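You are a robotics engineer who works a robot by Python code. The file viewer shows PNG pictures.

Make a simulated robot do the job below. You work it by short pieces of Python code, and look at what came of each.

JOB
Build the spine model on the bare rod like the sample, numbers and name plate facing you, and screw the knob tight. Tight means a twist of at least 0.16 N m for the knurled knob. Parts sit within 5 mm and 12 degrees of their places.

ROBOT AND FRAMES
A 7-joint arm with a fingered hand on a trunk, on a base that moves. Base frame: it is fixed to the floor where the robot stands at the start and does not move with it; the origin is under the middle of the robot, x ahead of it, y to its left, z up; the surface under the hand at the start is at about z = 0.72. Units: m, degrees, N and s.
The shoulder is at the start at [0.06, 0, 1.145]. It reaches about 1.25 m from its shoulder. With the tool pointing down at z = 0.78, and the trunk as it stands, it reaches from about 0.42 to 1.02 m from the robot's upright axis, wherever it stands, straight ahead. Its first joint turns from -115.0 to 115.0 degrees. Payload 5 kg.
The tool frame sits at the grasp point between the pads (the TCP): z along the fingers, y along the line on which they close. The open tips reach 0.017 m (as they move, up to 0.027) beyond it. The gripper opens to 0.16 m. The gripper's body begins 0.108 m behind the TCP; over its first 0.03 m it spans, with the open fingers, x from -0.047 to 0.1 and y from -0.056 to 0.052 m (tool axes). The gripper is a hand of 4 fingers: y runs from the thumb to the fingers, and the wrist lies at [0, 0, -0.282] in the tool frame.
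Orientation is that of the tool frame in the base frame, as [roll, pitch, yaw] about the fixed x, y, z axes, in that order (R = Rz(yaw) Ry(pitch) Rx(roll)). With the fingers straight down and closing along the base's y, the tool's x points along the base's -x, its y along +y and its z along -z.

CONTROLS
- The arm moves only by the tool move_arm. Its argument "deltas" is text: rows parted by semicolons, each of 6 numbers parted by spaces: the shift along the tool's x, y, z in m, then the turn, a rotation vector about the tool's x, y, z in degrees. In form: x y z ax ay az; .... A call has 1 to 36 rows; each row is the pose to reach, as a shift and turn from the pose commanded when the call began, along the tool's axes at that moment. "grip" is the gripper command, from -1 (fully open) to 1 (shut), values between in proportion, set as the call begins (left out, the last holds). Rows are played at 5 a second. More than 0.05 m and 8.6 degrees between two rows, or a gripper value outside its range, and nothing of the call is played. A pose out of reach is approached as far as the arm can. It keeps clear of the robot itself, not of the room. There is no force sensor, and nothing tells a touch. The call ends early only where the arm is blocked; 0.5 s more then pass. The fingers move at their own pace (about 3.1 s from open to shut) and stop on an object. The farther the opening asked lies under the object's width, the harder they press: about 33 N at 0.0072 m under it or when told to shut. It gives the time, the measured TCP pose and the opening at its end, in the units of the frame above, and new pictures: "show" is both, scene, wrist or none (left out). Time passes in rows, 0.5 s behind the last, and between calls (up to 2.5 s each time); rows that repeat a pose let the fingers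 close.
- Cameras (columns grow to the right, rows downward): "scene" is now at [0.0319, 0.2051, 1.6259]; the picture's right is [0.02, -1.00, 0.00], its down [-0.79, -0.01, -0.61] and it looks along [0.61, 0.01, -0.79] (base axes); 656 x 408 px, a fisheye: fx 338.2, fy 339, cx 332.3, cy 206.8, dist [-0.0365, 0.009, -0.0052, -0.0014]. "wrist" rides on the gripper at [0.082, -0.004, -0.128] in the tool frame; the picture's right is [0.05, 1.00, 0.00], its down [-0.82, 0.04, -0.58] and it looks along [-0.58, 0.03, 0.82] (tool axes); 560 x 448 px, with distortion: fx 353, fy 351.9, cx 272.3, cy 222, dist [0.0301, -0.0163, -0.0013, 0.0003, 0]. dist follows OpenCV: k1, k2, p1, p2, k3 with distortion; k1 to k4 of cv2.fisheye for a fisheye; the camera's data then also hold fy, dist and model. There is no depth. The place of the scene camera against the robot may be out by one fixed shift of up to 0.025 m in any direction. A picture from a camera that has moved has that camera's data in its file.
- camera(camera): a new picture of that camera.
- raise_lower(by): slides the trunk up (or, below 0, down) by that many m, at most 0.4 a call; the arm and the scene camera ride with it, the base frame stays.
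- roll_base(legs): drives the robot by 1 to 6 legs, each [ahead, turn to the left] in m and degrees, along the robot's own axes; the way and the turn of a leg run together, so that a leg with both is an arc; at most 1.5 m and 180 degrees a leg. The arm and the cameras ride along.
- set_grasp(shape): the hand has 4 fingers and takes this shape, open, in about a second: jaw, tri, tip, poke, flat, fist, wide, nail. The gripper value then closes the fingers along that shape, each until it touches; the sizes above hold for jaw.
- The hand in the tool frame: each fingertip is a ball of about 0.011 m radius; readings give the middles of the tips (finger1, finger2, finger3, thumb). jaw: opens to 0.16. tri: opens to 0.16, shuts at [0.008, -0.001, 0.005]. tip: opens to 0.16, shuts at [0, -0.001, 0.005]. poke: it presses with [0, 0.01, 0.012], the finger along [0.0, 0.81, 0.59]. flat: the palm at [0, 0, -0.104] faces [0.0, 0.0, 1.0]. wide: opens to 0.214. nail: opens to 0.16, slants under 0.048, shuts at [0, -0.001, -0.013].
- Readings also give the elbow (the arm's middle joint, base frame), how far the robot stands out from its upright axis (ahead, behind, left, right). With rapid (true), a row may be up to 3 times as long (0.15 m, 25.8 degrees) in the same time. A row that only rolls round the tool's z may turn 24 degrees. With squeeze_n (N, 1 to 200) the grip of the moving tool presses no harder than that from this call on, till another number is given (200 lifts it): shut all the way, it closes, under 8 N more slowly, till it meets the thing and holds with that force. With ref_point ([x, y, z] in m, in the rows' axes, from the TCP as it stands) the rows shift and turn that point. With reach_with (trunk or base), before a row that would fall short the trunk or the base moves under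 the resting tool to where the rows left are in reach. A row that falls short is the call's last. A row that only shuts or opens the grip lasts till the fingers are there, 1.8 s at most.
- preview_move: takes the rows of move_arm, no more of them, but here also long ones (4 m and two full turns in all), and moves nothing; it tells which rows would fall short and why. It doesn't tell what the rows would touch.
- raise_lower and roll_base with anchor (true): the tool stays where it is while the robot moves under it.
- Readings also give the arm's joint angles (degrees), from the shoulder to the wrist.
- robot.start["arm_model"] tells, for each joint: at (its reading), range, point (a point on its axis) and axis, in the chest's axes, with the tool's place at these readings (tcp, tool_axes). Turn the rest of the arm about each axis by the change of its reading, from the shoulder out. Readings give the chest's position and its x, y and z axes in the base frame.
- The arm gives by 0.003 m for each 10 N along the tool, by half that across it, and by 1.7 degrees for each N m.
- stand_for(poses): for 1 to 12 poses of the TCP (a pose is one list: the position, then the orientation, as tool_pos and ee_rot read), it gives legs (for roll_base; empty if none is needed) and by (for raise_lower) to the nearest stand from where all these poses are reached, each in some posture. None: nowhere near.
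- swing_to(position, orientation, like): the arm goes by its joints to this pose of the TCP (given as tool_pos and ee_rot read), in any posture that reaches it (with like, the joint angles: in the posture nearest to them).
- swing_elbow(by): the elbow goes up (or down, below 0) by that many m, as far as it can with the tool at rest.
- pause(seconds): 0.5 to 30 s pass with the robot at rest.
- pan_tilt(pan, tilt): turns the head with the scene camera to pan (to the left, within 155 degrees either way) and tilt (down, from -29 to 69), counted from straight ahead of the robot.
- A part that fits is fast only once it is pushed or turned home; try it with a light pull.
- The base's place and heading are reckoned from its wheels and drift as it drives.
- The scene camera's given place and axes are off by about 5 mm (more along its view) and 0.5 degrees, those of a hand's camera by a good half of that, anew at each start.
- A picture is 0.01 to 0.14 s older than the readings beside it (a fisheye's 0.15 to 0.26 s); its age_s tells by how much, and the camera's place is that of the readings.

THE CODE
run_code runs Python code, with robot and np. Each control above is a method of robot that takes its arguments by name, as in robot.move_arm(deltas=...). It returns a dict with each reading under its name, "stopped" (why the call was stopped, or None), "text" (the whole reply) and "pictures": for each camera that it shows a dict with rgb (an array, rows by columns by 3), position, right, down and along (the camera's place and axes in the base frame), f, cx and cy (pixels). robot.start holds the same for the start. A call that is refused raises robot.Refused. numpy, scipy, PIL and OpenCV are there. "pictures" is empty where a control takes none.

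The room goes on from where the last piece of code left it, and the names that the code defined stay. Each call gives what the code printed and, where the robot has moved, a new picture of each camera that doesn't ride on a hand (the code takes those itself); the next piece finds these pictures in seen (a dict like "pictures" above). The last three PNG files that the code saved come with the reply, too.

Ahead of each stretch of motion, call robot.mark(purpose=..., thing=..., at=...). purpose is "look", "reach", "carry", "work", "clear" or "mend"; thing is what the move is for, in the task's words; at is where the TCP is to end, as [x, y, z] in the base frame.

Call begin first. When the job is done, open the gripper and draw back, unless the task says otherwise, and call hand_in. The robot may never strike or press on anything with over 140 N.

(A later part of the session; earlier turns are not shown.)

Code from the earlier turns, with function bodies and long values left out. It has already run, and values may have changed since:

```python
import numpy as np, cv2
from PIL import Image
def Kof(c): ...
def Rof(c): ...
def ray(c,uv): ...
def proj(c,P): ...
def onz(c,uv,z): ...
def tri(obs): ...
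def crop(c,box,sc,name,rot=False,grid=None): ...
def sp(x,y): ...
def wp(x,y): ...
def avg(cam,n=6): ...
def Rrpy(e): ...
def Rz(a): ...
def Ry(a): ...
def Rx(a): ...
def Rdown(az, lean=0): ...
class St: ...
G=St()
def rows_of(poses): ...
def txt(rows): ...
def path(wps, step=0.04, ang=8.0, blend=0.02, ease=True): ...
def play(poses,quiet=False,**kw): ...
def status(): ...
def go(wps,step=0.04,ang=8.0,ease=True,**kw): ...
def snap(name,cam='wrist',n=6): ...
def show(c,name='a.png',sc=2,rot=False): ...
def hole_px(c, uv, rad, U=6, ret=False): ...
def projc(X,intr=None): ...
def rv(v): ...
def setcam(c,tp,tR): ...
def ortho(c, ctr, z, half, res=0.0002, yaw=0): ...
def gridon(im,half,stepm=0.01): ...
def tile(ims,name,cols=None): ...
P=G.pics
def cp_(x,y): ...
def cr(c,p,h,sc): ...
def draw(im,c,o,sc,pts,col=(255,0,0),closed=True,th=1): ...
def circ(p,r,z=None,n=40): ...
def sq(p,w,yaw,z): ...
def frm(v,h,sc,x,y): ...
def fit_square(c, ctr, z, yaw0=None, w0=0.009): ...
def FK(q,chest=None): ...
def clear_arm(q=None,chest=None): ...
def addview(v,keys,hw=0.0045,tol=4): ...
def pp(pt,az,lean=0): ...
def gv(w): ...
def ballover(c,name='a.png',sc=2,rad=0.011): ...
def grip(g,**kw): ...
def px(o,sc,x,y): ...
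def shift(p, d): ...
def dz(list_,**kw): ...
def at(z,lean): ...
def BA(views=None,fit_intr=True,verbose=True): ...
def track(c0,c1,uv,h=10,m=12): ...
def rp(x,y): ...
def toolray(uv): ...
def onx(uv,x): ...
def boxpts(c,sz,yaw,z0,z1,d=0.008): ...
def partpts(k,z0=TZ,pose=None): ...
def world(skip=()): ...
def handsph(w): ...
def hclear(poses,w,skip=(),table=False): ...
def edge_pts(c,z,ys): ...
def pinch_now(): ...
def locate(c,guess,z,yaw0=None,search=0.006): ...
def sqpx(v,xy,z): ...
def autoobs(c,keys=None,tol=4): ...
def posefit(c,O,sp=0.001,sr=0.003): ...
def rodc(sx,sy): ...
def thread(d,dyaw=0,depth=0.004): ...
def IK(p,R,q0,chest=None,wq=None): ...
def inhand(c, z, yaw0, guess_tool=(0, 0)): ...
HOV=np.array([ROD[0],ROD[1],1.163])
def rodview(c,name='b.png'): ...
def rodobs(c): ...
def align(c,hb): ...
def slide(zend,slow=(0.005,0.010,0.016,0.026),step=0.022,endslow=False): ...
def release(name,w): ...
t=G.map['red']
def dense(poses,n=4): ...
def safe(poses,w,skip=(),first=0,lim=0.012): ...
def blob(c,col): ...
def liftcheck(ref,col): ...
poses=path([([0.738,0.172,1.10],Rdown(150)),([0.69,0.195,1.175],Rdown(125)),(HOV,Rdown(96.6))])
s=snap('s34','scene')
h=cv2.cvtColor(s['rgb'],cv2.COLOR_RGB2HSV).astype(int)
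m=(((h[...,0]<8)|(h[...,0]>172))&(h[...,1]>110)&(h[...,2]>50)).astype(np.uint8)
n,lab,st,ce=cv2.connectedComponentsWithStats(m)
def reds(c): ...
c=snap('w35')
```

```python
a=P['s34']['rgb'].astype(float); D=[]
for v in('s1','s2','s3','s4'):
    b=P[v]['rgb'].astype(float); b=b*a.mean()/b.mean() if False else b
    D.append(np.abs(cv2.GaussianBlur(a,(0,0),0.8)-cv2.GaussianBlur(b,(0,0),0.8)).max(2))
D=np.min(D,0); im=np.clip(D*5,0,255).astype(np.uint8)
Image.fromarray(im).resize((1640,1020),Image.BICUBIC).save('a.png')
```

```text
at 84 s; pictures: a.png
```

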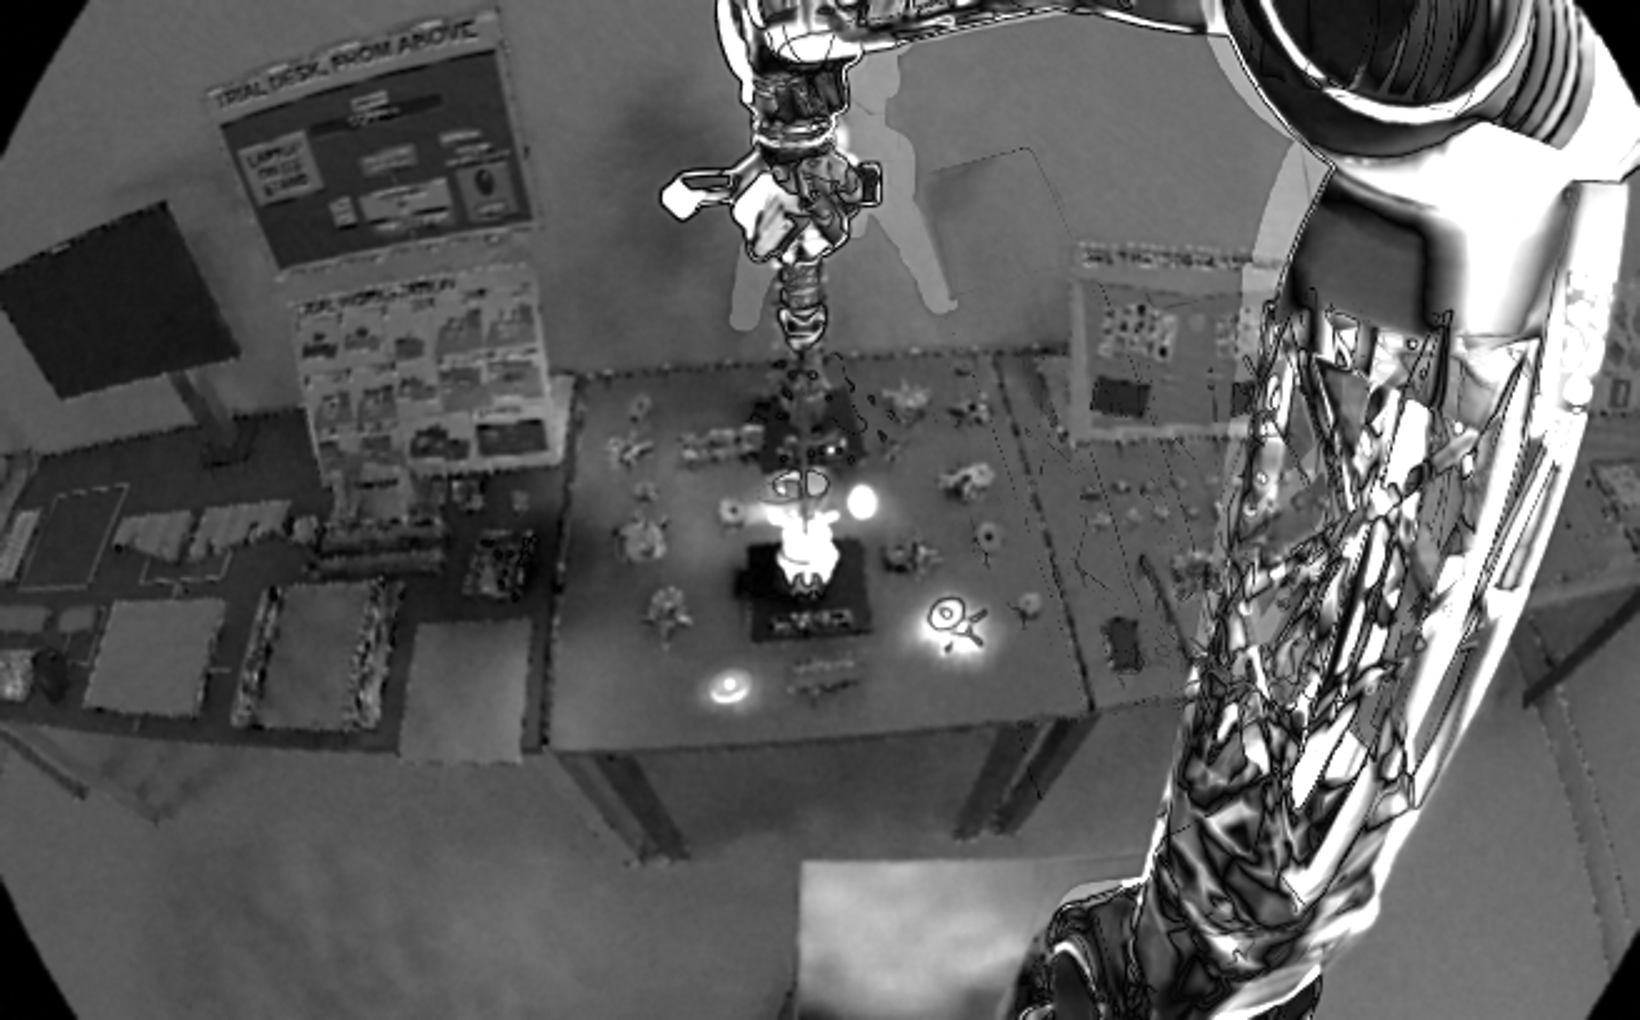

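```python
print(onz(P['w3'],[wp(528,650),wp(467,716),wp(545,768),wp(415,748),wp(650,745)],0.03))
print(onz(P['w4'],[wp(395,752),wp(312,806)],0.03))
print('legs',onz(P['s34'],[(272,342),(252,344),(387,333),(405,331)],0.0))
print('floor seen to',onz(P['s34'],[(330,293)],0.0))
```

```text
[[-0.7744  0.2285  0.03  ]
 [-1.0859  0.3991  0.03  ]
 [-1.3548  0.1541  0.03  ]
 [-1.2604  0.5627  0.03  ]
 [-1.2101 -0.164   0.03  ]]
[[-0.7884  0.2313  0.03  ]
 [-1.0803  0.4029  0.03  ]]
legs [[ 0.4353  0.5083  0.    ]
 [ 0.4165  0.6082  0.    ]
 [ 0.4948 -0.0571  0.    ]
 [ 0.5023 -0.1491  0.    ]]
floor seen to [[0.7139 0.2296 0.    ]]
at 84 s; pictures: none, as the robot has not moved
```

```python
robot.mark(purpose='mend',thing='red disc',at=[float(v) for v in np.round(G.p,3)])
r=robot.raise_lower(by=-0.38,anchor=True); G.last=r; print(r['stopped']); status()
s=snap('s35','scene'); show(s,'a.png',2.5); print(reds(s))
```

```text
None
t 90.1 tcp [0.5967, 0.2449, 1.1641] err mm [-1.1  1.3  1.1] deg [-0.   0.   0.1] open 0.0001 q [-13.6, 16.5, 16.8, 51.9, -5.0, 112.2, 21.2] elb [0.2342, 0.0559, 1.2332] chest [0.0002, 0.0006, 0.766]
[([322.0, 48.0], 19), ([312.0, 48.0], 5), ([113.0, 90.0], 2), ([174.0, 117.0], 40)]
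at 90 s; pictures: scene, a.png
```

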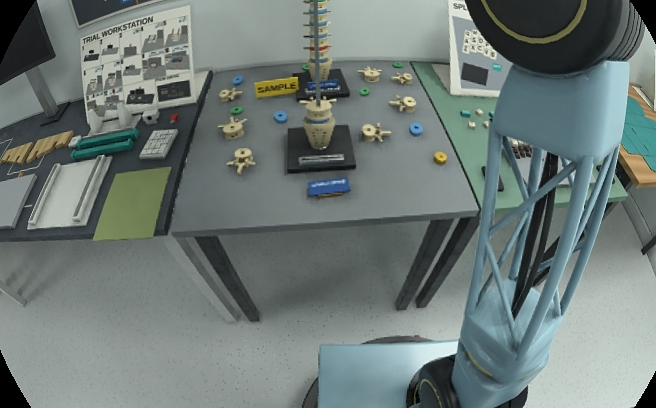

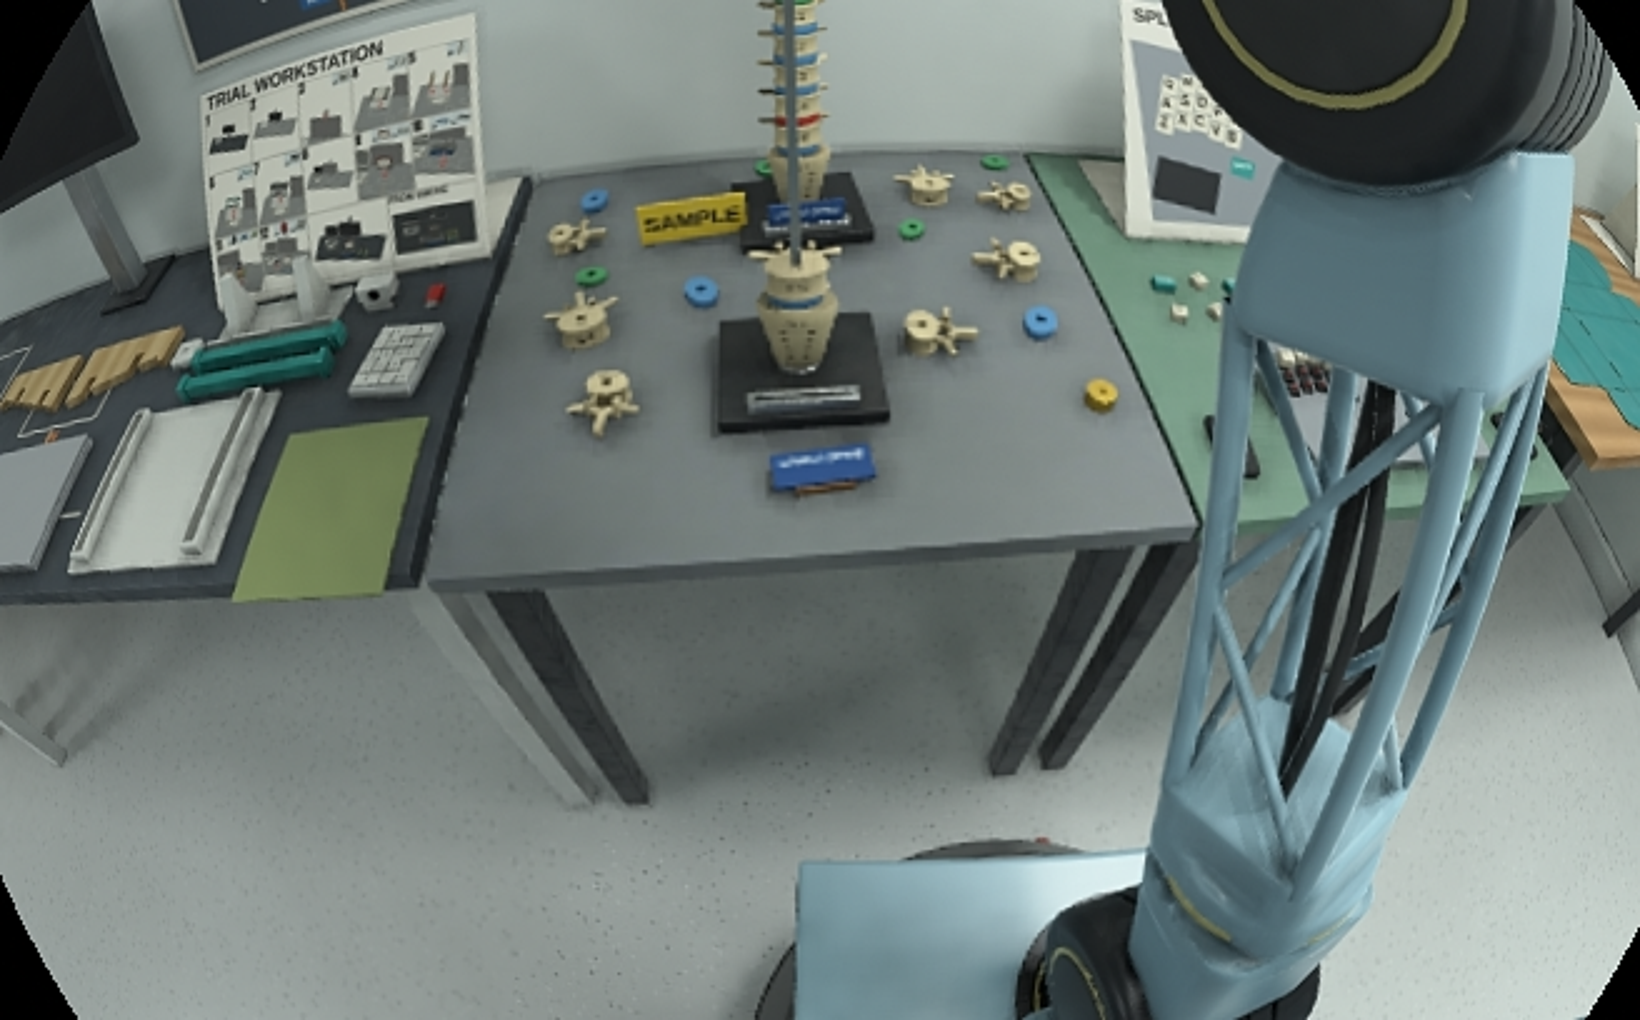

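```python
s=P['s35']; crop(s,(380,310,460,360),14,'a.png'); print(onz(s,[(417,336)],0.01),s['position'])
c=snap('w36'); u=proj(c,onz(s,[(417,336)],0.01)); print(u); crop(c,(60,60,220,220),6,'b.png')
```

```text
[[ 0.3671 -0.1102  0.01  ]] [0.0318 0.205  1.2467]
[[192.9131 105.2912]]
at 90 s; pictures: a.png, b.png
```

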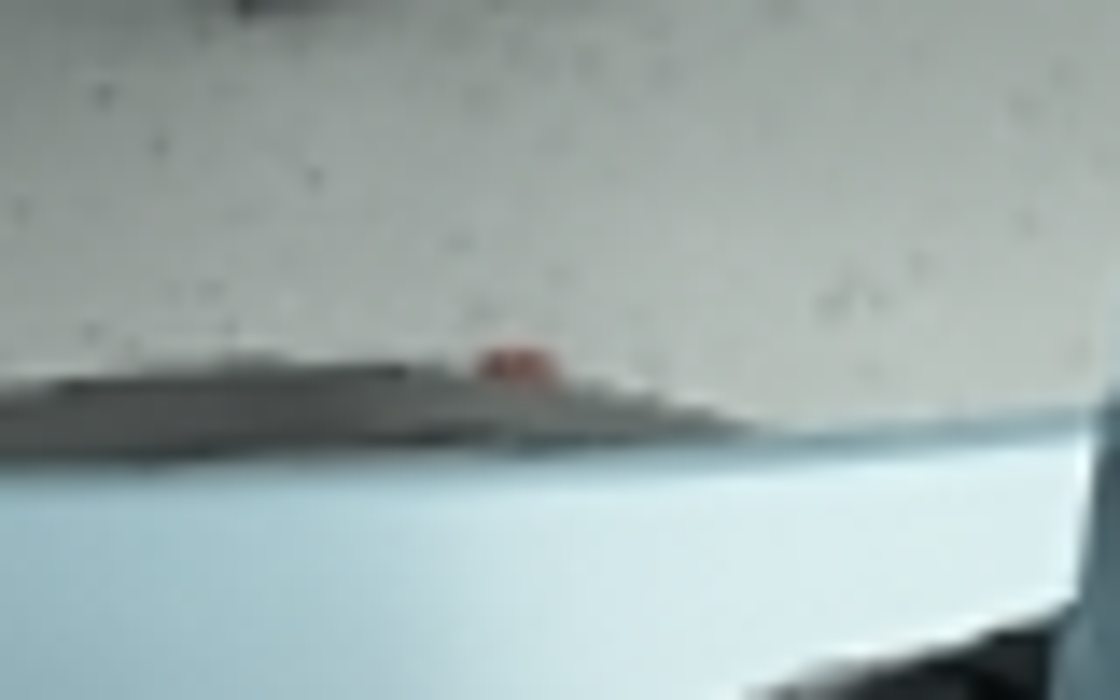

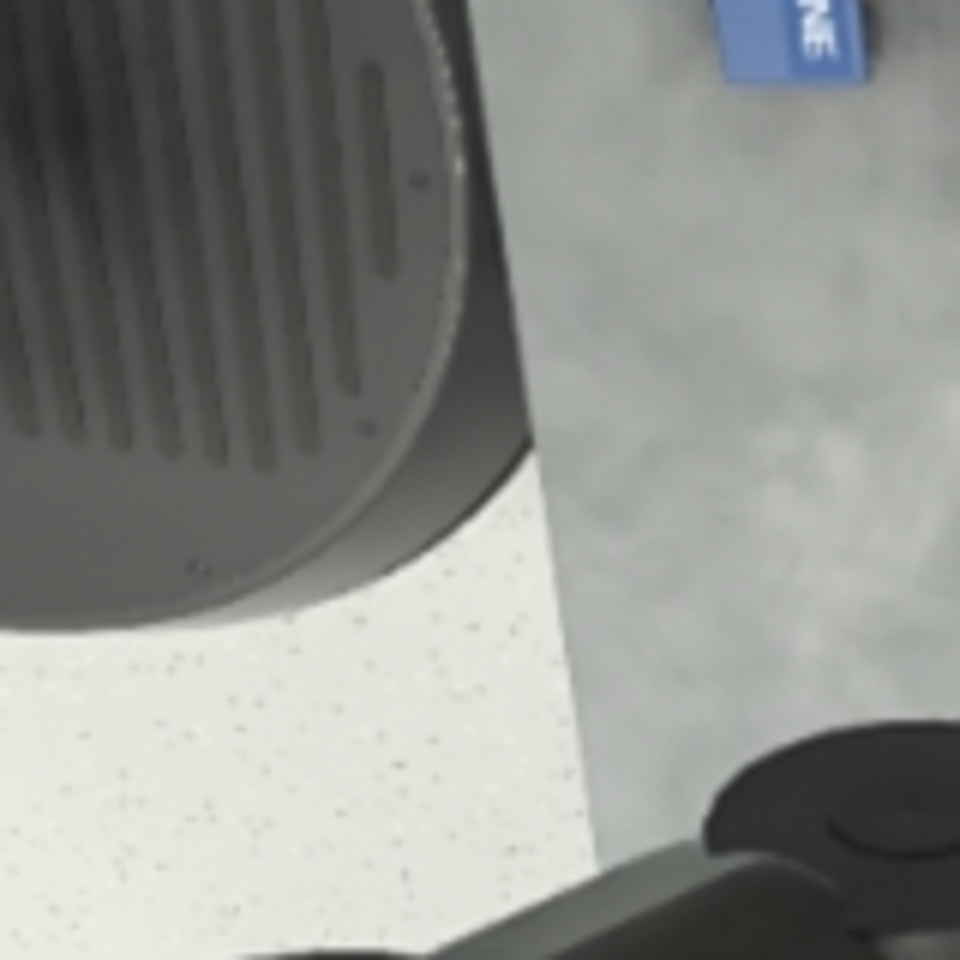

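```python
robot.mark(purpose='mend',thing='red disc',at=[0.35,-0.11,0.01])
before=G.last; 
def rebase(before,r):
    A0=np.array(before['chest axes']).T; A1=np.array(r['chest axes']).T
    dyaw=np.degrees(np.arctan2(A1[1,0],A1[0,0])-np.arctan2(A0[1,0],A0[0,0])); Q=Rz(dyaw)
    G.p=np.array(r['chest position'])+Q@(G.p-np.array(before['chest position'])); G.R=Q@G.R; G.last=r
r=robot.roll_base(legs=[[-0.3,0]]); print(r['text']); rebase(before,r); status()
s=snap('s37','scene'); show(s,'a.png',2.5); print(reds(s))
```

```text
time: 92.3
tool_pos: [0.2915, 0.2452, 1.1628]
ee_rot: [-179.9, 0.0, 96.9]
opening: 0.0001
shape: tip
fingertips: [[0.0302, 0.0956, 0.0037], [-0.0003, 0.008, 0.0059], [-0.0298, 0.0937, 0.0047], [-0.0005, -0.0099, 0.0037]]
joint angles: [-13.6, 16.5, 16.8, 52.0, -5.0, 112.2, 21.2]
elbow: [-0.073, 0.0578, 1.2333]
trunk travel left (down, up): [-0.121, 0.869]
robot x, y, heading: [-0.306, -0.0018, 0.5]
stands out: [0.709, 0.31, 0.35, 0.35]
chest position: [-0.3053, -0.0013, 0.7646]
chest axes: [[1.0, 0.0051, 0.0], [-0.0051, 1.0, -0.0001], [0.0, 0.0001, 1.0]]
head pan, tilt: [1.1, 52.6]
t 92.3 tcp [0.2915, 0.2452, 1.1628] err mm [0.5 0.5 1.2] deg [-0.01  0.1   0.01] open 0.0001 q [-13.6, 16.5, 16.8, 52.0, -5.0, 112.2, 21.2] elb [-0.073, 0.0578, 1.2333] chest [-0.3053, -0.0013, 0.7646]
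[([320.0, 12.0], 6), ([327.0, 11.0], 5), ([152.0, 45.0], 1), ([206.0, 63.0], 21), ([6.0, 119.0], 19), ([409.0, 270.0], 60)]
at 92 s; pictures: scene, a.png
```

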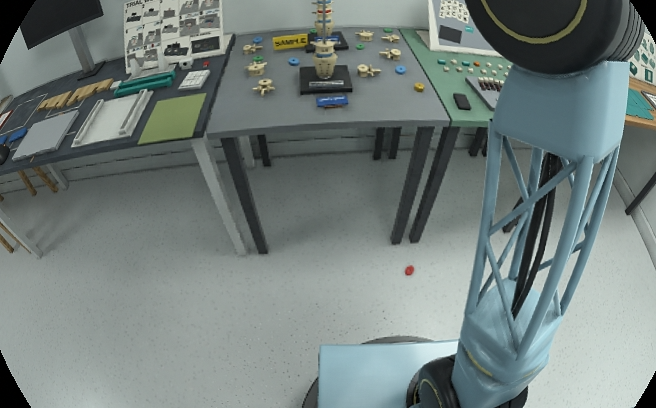

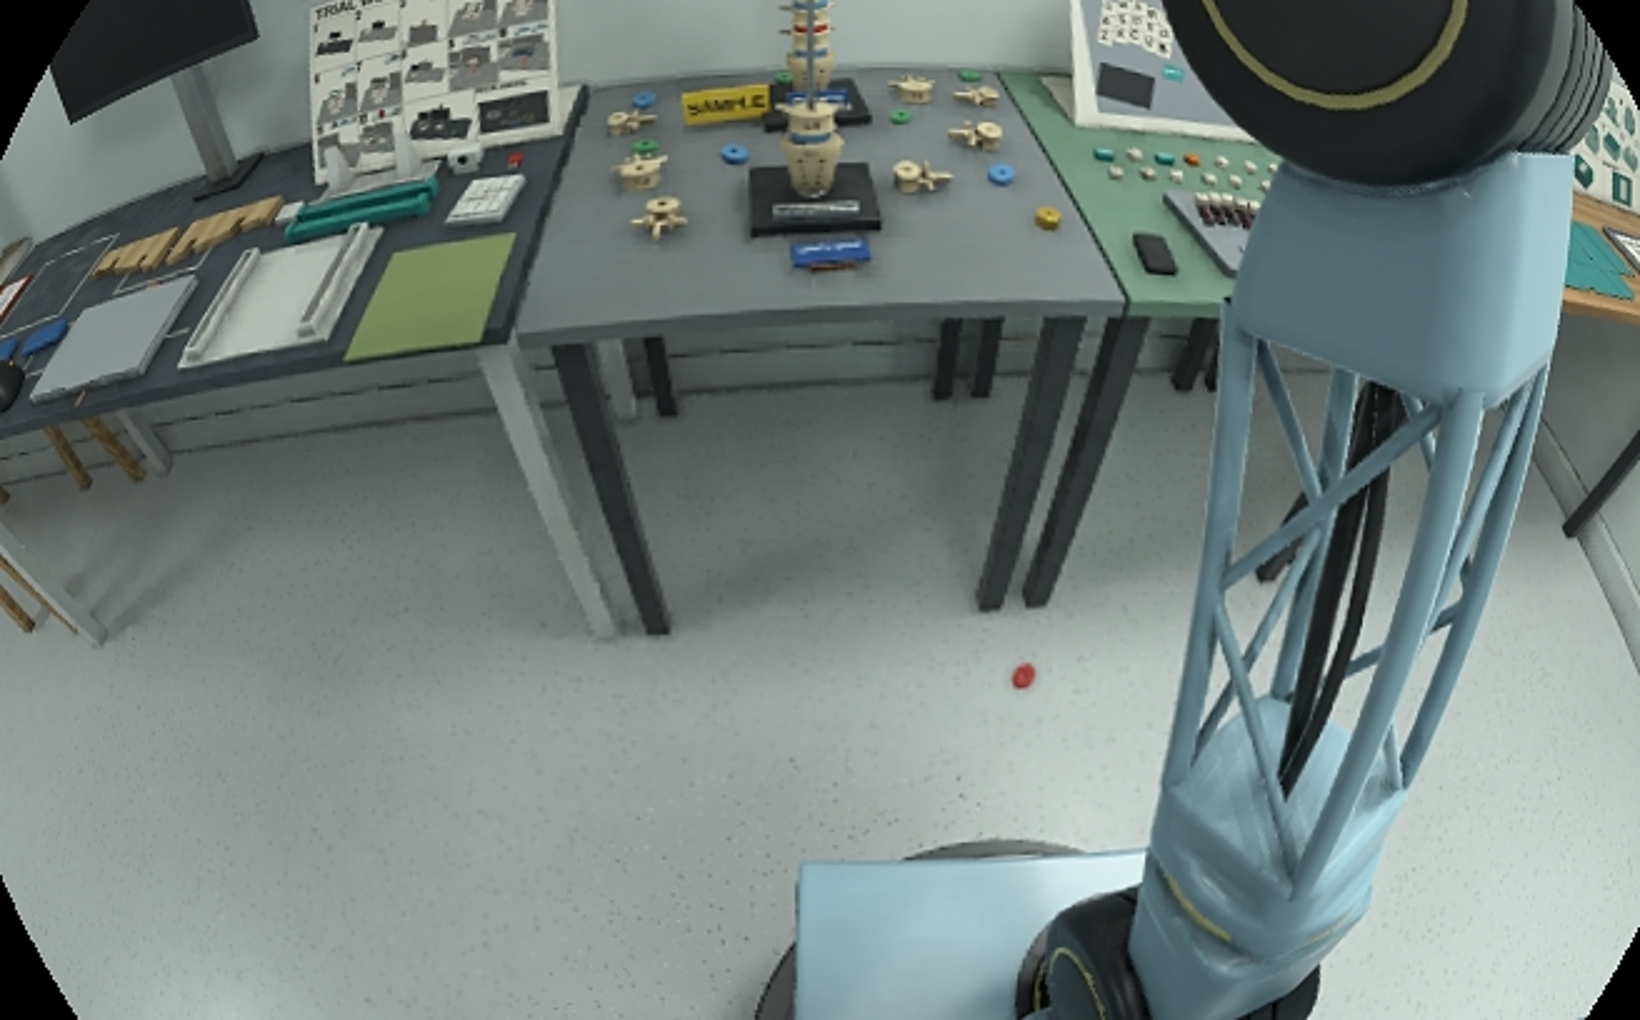

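```python
s=P['s37']; p=onz(s,[(409,270)],0.008)[0]; print(p, onz(s,[(396,243),(414,241)],0))
tile([gridon(ortho(s,p,0.008,0.05,0.0002),0.05)],'a.png')
G.last=robot.set_grasp(shape='nail'); print(G.last['text'])
```

```text
[ 0.3496 -0.0989  0.008 ] [[ 0.486  -0.0549  0.    ]
 [ 0.4967 -0.1374  0.    ]]
time: 93.2
tool_pos: [0.2912, 0.2471, 1.1633]
ee_rot: [-179.9, 0.0, 96.8]
opening: 0.1596
shape: nail
fingertips: [[0.03, 0.1237, -0.0144], [-0.0005, 0.0875, 0.0069], [-0.0304, 0.1207, -0.0126], [-0.0002, -0.0874, 0.0074]]
joint angles: [-13.6, 16.5, 16.8, 52.0, -5.0, 112.2, 21.2]
elbow: [-0.073, 0.0578, 1.2333]
trunk travel left (down, up): [-0.121, 0.869]
robot x, y, heading: [-0.3055, -0.0018, 0.5]
stands out: [0.738, 0.31, 0.35, 0.35]
chest position: [-0.3048, -0.0013, 0.7646]
chest axes: [[1.0, 0.0045, -0.0001], [-0.0045, 1.0, -0.0002], [0.0001, 0.0002, 1.0]]
head pan, tilt: [1.1, 52.6]
at 93 s; pictures: scene, a.png
```

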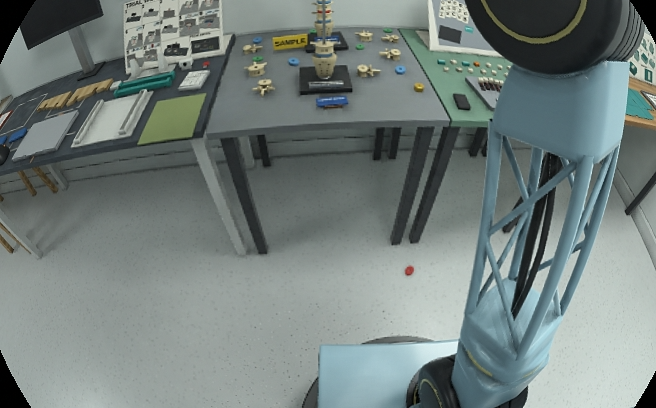

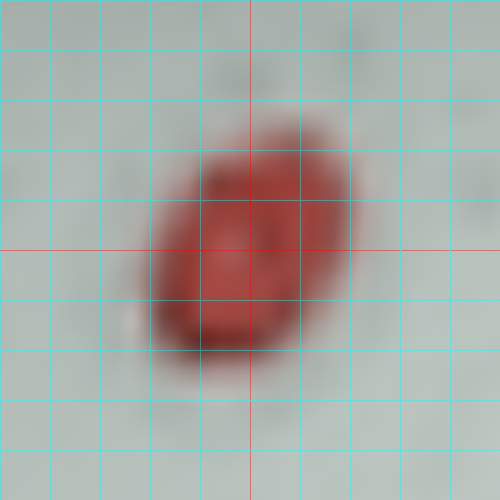

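```python
poses=path([([0.272,0.0,0.88],Rdown(140)),([0.275,-0.085,0.56],Rdown(150)),([0.33,-0.098,0.33],Rdown(150)),([0.35,-0.1,0.075],Rdown(150))],step=0.048)
print(len(poses),robot.preview_move(deltas=txt(rows_of(poses)))['text'])
play(poses,grip=gv(0.045),squeeze_n=5)
c=snap('w38'); ballover(c); print(c['tips'])
```

```text
27 every row is in reach
fingertips at the last pose, as now bent (base frame): [[0.384, 0.024, 0.091], [0.392, -0.022, 0.07], [0.435, -0.009, 0.089], [0.304, -0.175, 0.07]]
t 99.1 tcp [0.35, -0.1013, 0.0773] err mm [-0.  -1.3  2.3] deg [0.01 0.22 0.  ] open 0.047 q [11.0, 80.1, 1.3, 92.1, -9.0, 8.1, -61.7] elb [0.2437, -0.0903, 0.8097] chest [-0.3048, -0.0014, 0.7646]
[[0.0302, 0.1216, -0.0125], [0.0005, 0.0331, -0.0107], [-0.0305, 0.1239, -0.0151], [0.0001, -0.0353, -0.0145]]
at 99 s; pictures: scene, a.png
```

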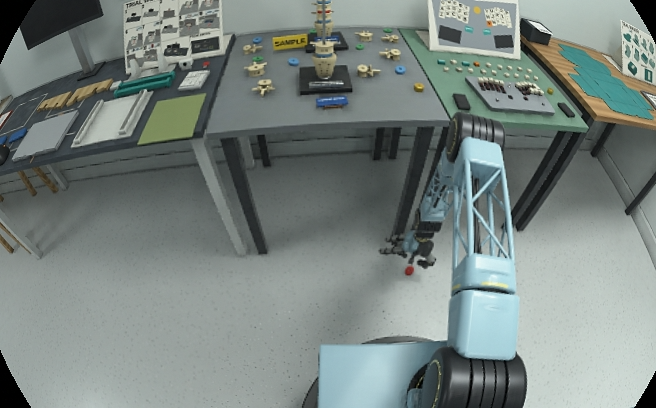

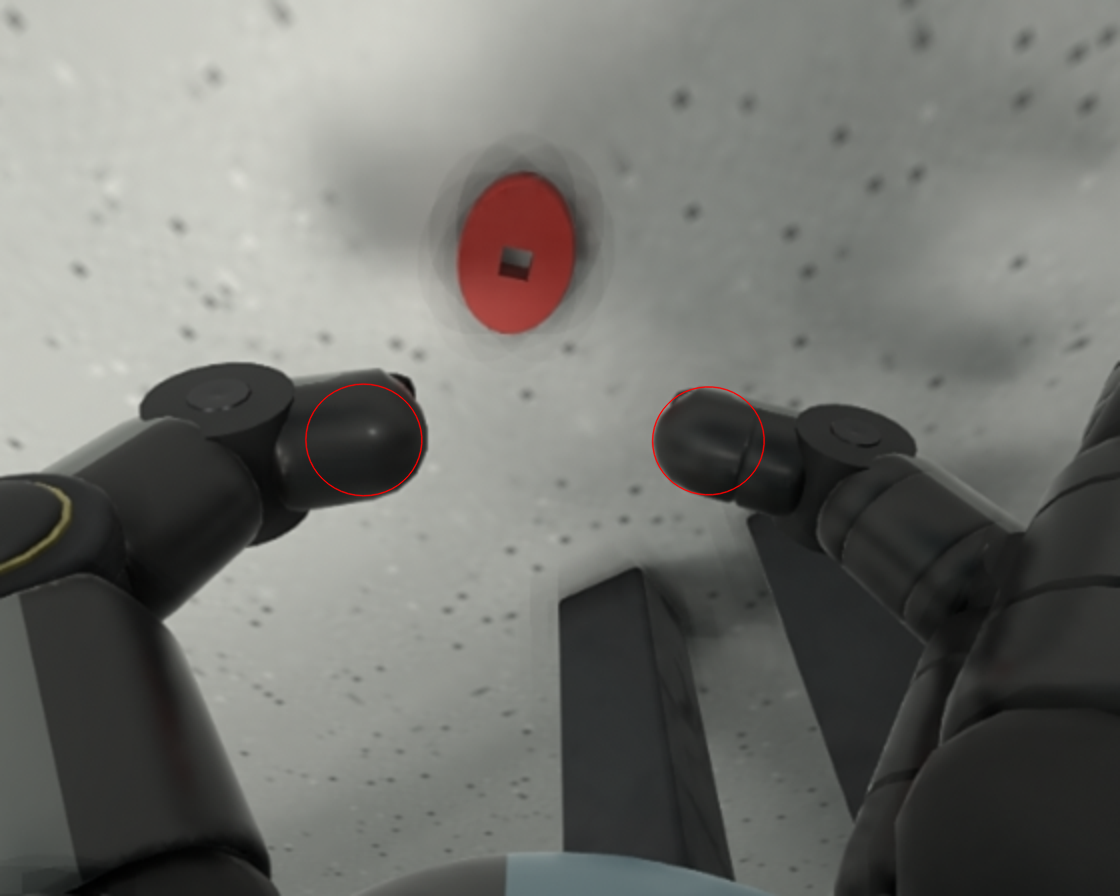

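```python
def top_hole(c,uv,z,yaw0):
    # hole by colour: the non-coloured or dark patch within the disc
    setcam(c,c['cp'],c['cR']); return onz(c,uv,z)[0]
p=top_hole(c,wp(516,264),0.011,150); print(p)
tile([gridon(ortho(c,p,0.011,0.03,0.0001,yaw=150),0.03),gridon(ortho(P['w31'],locate(P['w31'],t,0.7325,184.3)[0],0.7325,0.03,0.0001,yaw=183),0.03)],'a.png')
```

```text
[ 0.3398 -0.1036  0.011 ]
at 99 s; pictures: a.png
```

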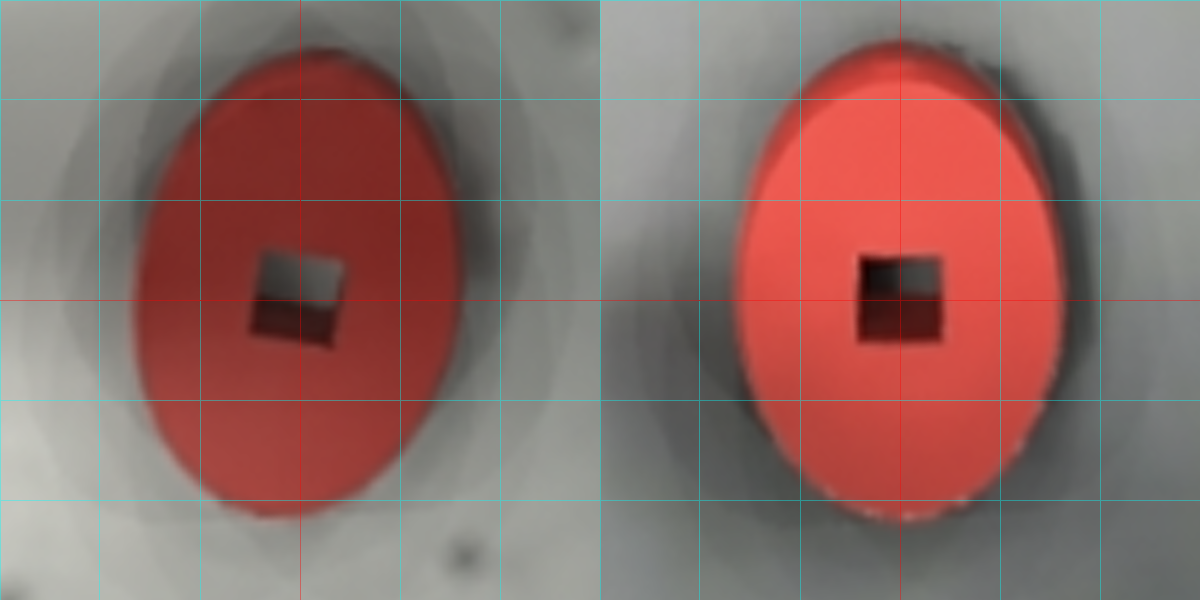

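```python
go([([0.3398,-0.1034,0.03],Rdown(141)),([0.3398,-0.1034,0.006],Rdown(141))],step=0.018)
c=snap('w39'); ballover(c); print(c['tips']); setcam(c,c['cp'],c['cR'])
s=snap('s39','scene'); crop(s,(370,225,450,295),10,'b.png')
```

```text
t 100.9 tcp [0.3389, -0.1045, 0.0071] err mm [-0.9 -1.1  1.1] deg [0.06 0.08 0.2 ] open 0.047 q [10.9, 87.7, 0.7, 86.2, -5.3, 6.1, -56.5] elb [0.2452, -0.0908, 0.7406] chest [-0.3055, -0.0008, 0.7651]
[[0.0302, 0.1216, -0.0125], [0.0005, 0.0331, -0.0107], [-0.0305, 0.1239, -0.0151], [0.0001, -0.0353, -0.0145]]
at 101 s; pictures: scene, a.png, b.png
```

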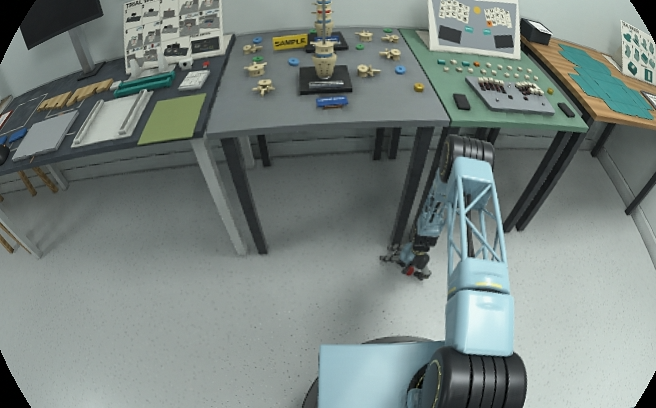

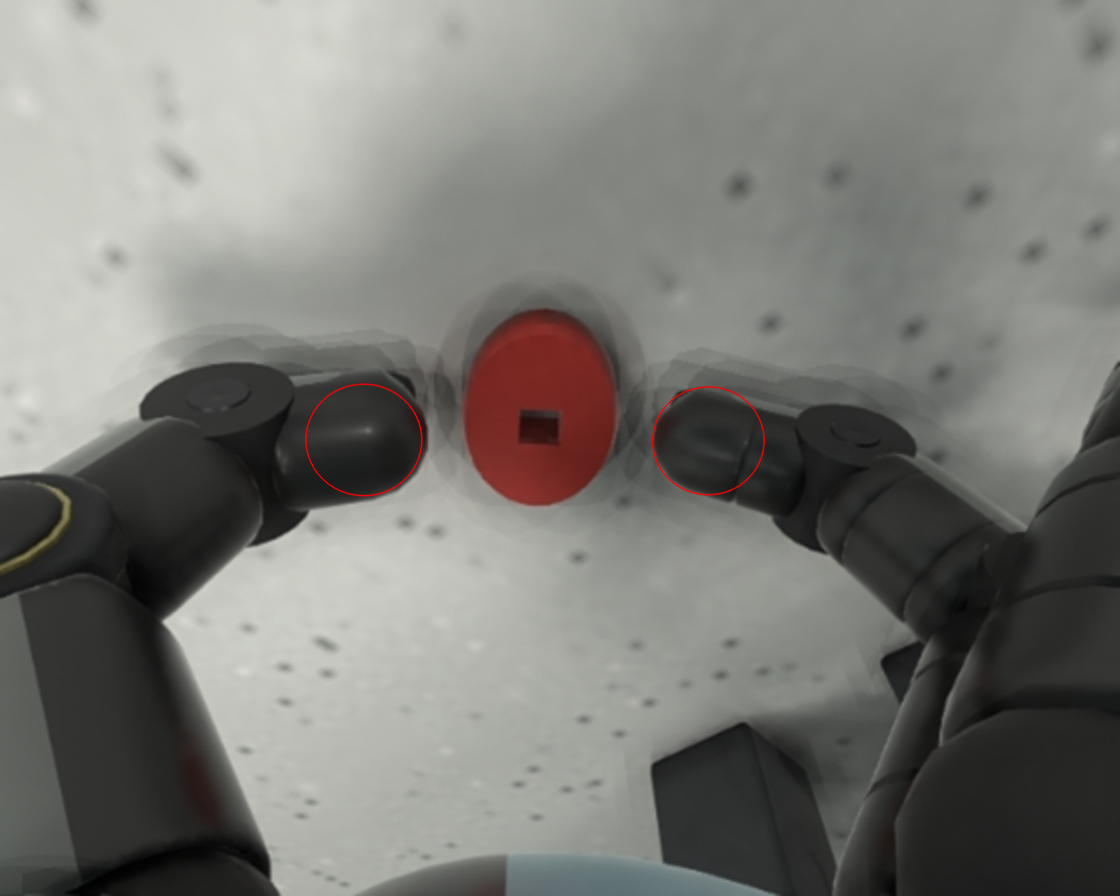

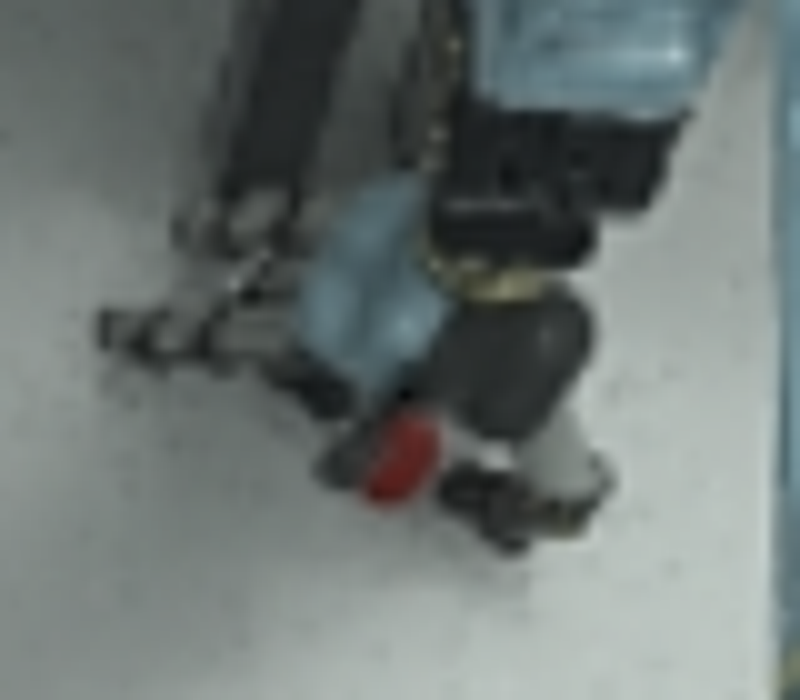

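```python
p=onz(c,wp(539,427),0.011)[0]; print(c['cR'].T@(p-c['cp']))
play([(G.p+G.R@np.array([-0.0005,-0.0005,0.003]),G.R),(G.p+G.R@np.array([-0.0005,-0.0005,0.006]),G.R)])
c=snap('w40'); ballover(c); print(c['tips']); setcam(c,c['cp'],c['cR']); print(track(P['w39'],c,(270,213),14),[track(P['w39'],c,uv,8) for uv in((369,93),(288,278),(484,98))])
```

```text
[-0.0017 -0.001  -0.005 ]
t 101.6 tcp [0.3395, -0.1035, 0.0018] err mm [-0.4  0.6  1.8] deg [0.06 0.08 0.2 ] open 0.047 q [11.0, 88.4, 0.7, 85.3, -5.4, 6.3, -56.5] elb [0.2461, -0.091, 0.7363] chest [-0.3055, -0.0008, 0.7651]
[[0.0302, 0.1216, -0.0125], [0.0005, 0.0331, -0.0107], [-0.0305, 0.1239, -0.0151], [0.0001, -0.0353, -0.0145]]
(array([0.06, 5.9 ]), 0.975) [(array([4.33, 1.83]), 0.99), (array([0.44, 6.72]), 0.978), (array([9.51, 1.7 ]), 0.985)]
at 102 s; pictures: scene, a.png
```

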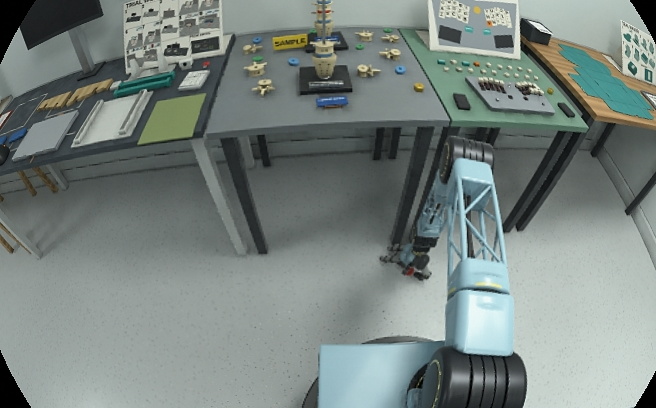

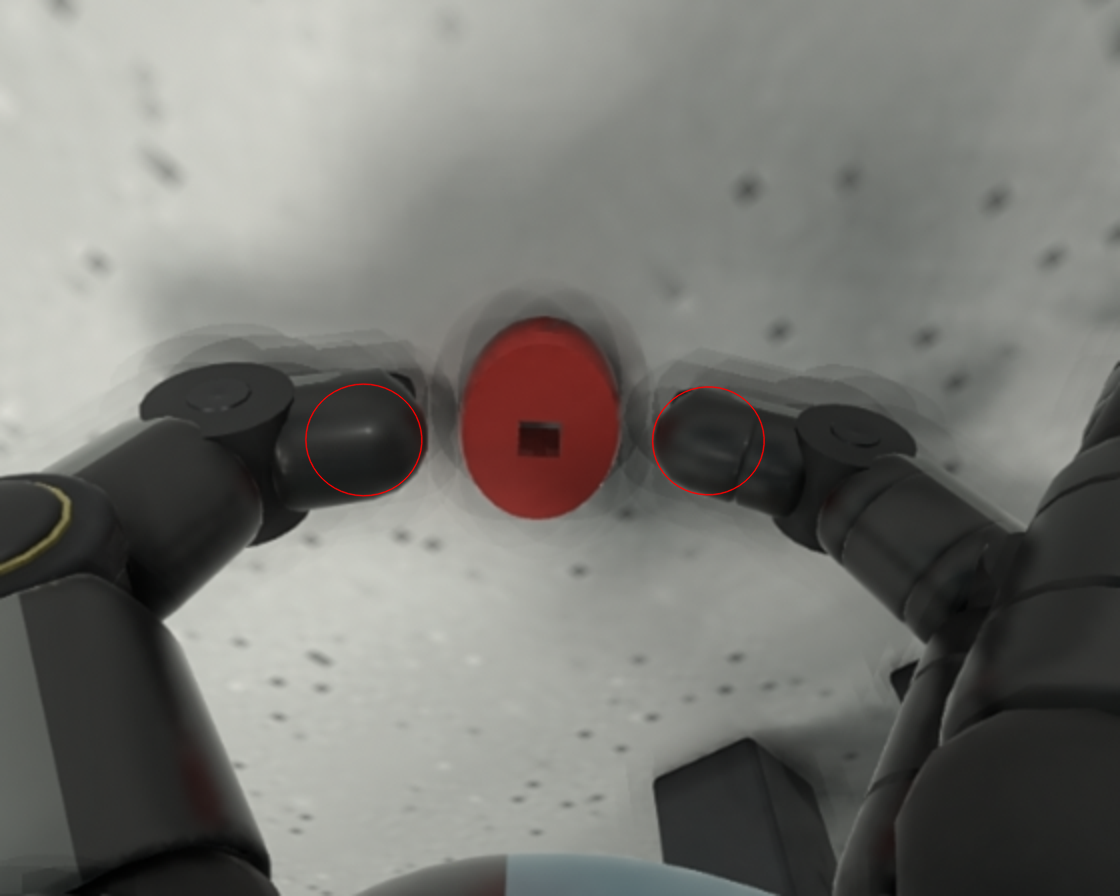

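```python
play([(G.p+[0,0,-0.0018],G.R)]); print(G.last['fingertips'])
c=snap('tmp',n=3); print([track(P['w40'],c,uv,8) for uv in((374,95),(289,285),(497,100))])
grip(1,squeeze_n=5)
c=snap('w41'); ballover(c); print(c['tips']); status()
```

```text
t 102.0 tcp [0.339, -0.1031, -0.0008] err mm [-0.9  1.   1. ] deg [-0.   0.   0.2] open 0.047 q [11.0, 88.5, 0.7, 85.2, -5.4, 6.3, -56.5] elb [0.248, -0.0938, 0.7341] chest [-0.3055, -0.0008, 0.7651]
[[0.0302, 0.1216, -0.0125], [0.0005, 0.0331, -0.0107], [-0.0305, 0.1239, -0.0151], [0.0001, -0.0353, -0.0145]]
[(array([0.41, 0.17]), 0.991), (array([-0.13,  0.97]), 0.997), (array([1.37, 0.29]), 0.99)]
t 103.5 open 0.0286 [-0.0006, 0.0232, -0.0118] [-0.0004, -0.03, -0.014] None
[[0.0295, 0.1159, -0.0077], [-0.0006, 0.0232, -0.0118], [-0.0302, 0.117, -0.0086], [-0.0004, -0.03, -0.014]]
t 103.5 tcp [0.3397, -0.1029, 0.0004] err mm [-0.2  1.2  2.2] deg [ 0.09 -0.2   0.2 ] open 0.0286 q [11.1, 88.5, 0.8, 85.3, -5.4, 6.1, -56.6] elb [0.2462, -0.0946, 0.7398] chest [-0.3056, -0.0008, 0.7651]
at 104 s; pictures: scene, a.png
```

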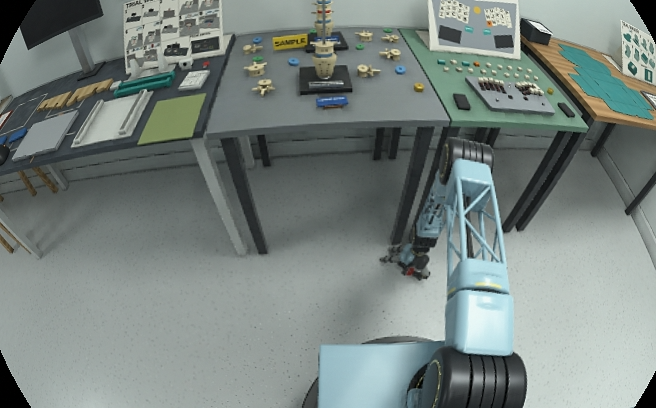

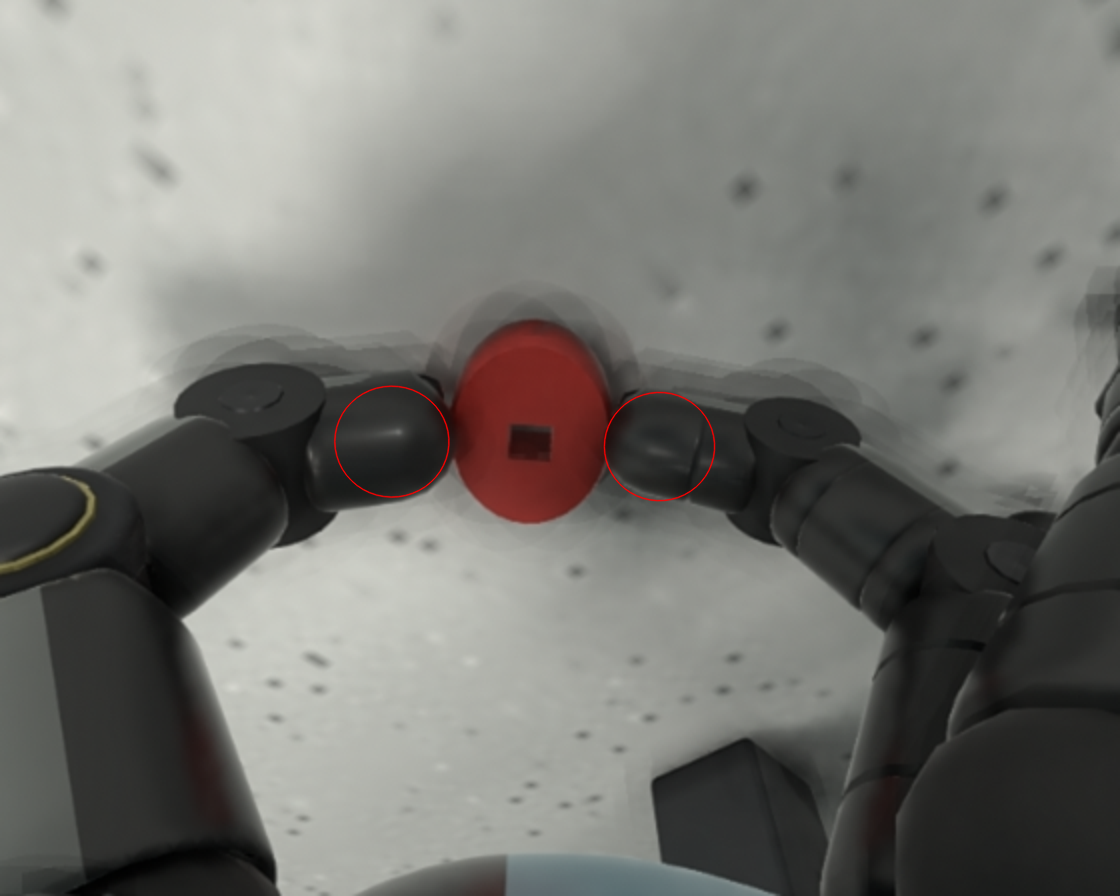

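```python
def blob(c,col):
    h=cv2.cvtColor(c['rgb'],cv2.COLOR_RGB2HSV).astype(int); H,S,V=h[...,0],h[...,1],h[...,2]
    m={'r':(H<10)|(H>170),'b':(H>95)&(H<112),'g':(H>55)&(H<85)}[col]&(S>80)&(V>60)
    w=np.zeros_like(m); w[130:275,205:335]=True; m=(m&w).astype(np.uint8); m=cv2.morphologyEx(m,cv2.MORPH_OPEN,np.ones((3,3)))
    cs,_=cv2.findContours(m,cv2.RETR_EXTERNAL,cv2.CHAIN_APPROX_NONE)
    if not cs: return np.zeros(3)
    M=cv2.moments(cv2.convexHull(max(cs,key=cv2.contourArea))); return np.array([M['m10']/M['m00'],M['m01']/M['m00'],np.sqrt(M['m00'])]).round(2)
print(blob(P['w41'],'r'))
dz([-0.008,-0.016,-0.024],squeeze_n=3)
c=snap('w42'); print(blob(c,'r'),c['tips'])
G.last=robot.pause(seconds=3); c=snap('w43'); print(blob(c,'r'),c['tips'],G.last['opening']); ballover(c)
```

```text
[264.99 210.84  79.27]
t 104.6 tcp [0.3386, -0.1039, 0.025] err mm [-1.3  0.2  2.8] deg [0.06 0.08 0.  ] open 0.0285 q [10.8, 85.8, 0.6, 88.1, -5.5, 6.3, -56.2] elb [0.2472, -0.0901, 0.7591] chest [-0.3056, -0.0008, 0.7651]
[265.66 210.03  79.31] [[0.0299, 0.1093, -0.0027], [-0.0006, 0.0232, -0.0118], [-0.0308, 0.1094, -0.003], [-0.0004, -0.03, -0.014]]
[265.79 210.    79.41] [[0.0303, 0.1102, -0.0035], [-0.0006, 0.0232, -0.0118], [-0.0294, 0.1102, -0.0038], [-0.0004, -0.03, -0.014]] 0.0285
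at 108 s; pictures: scene, a.png
```

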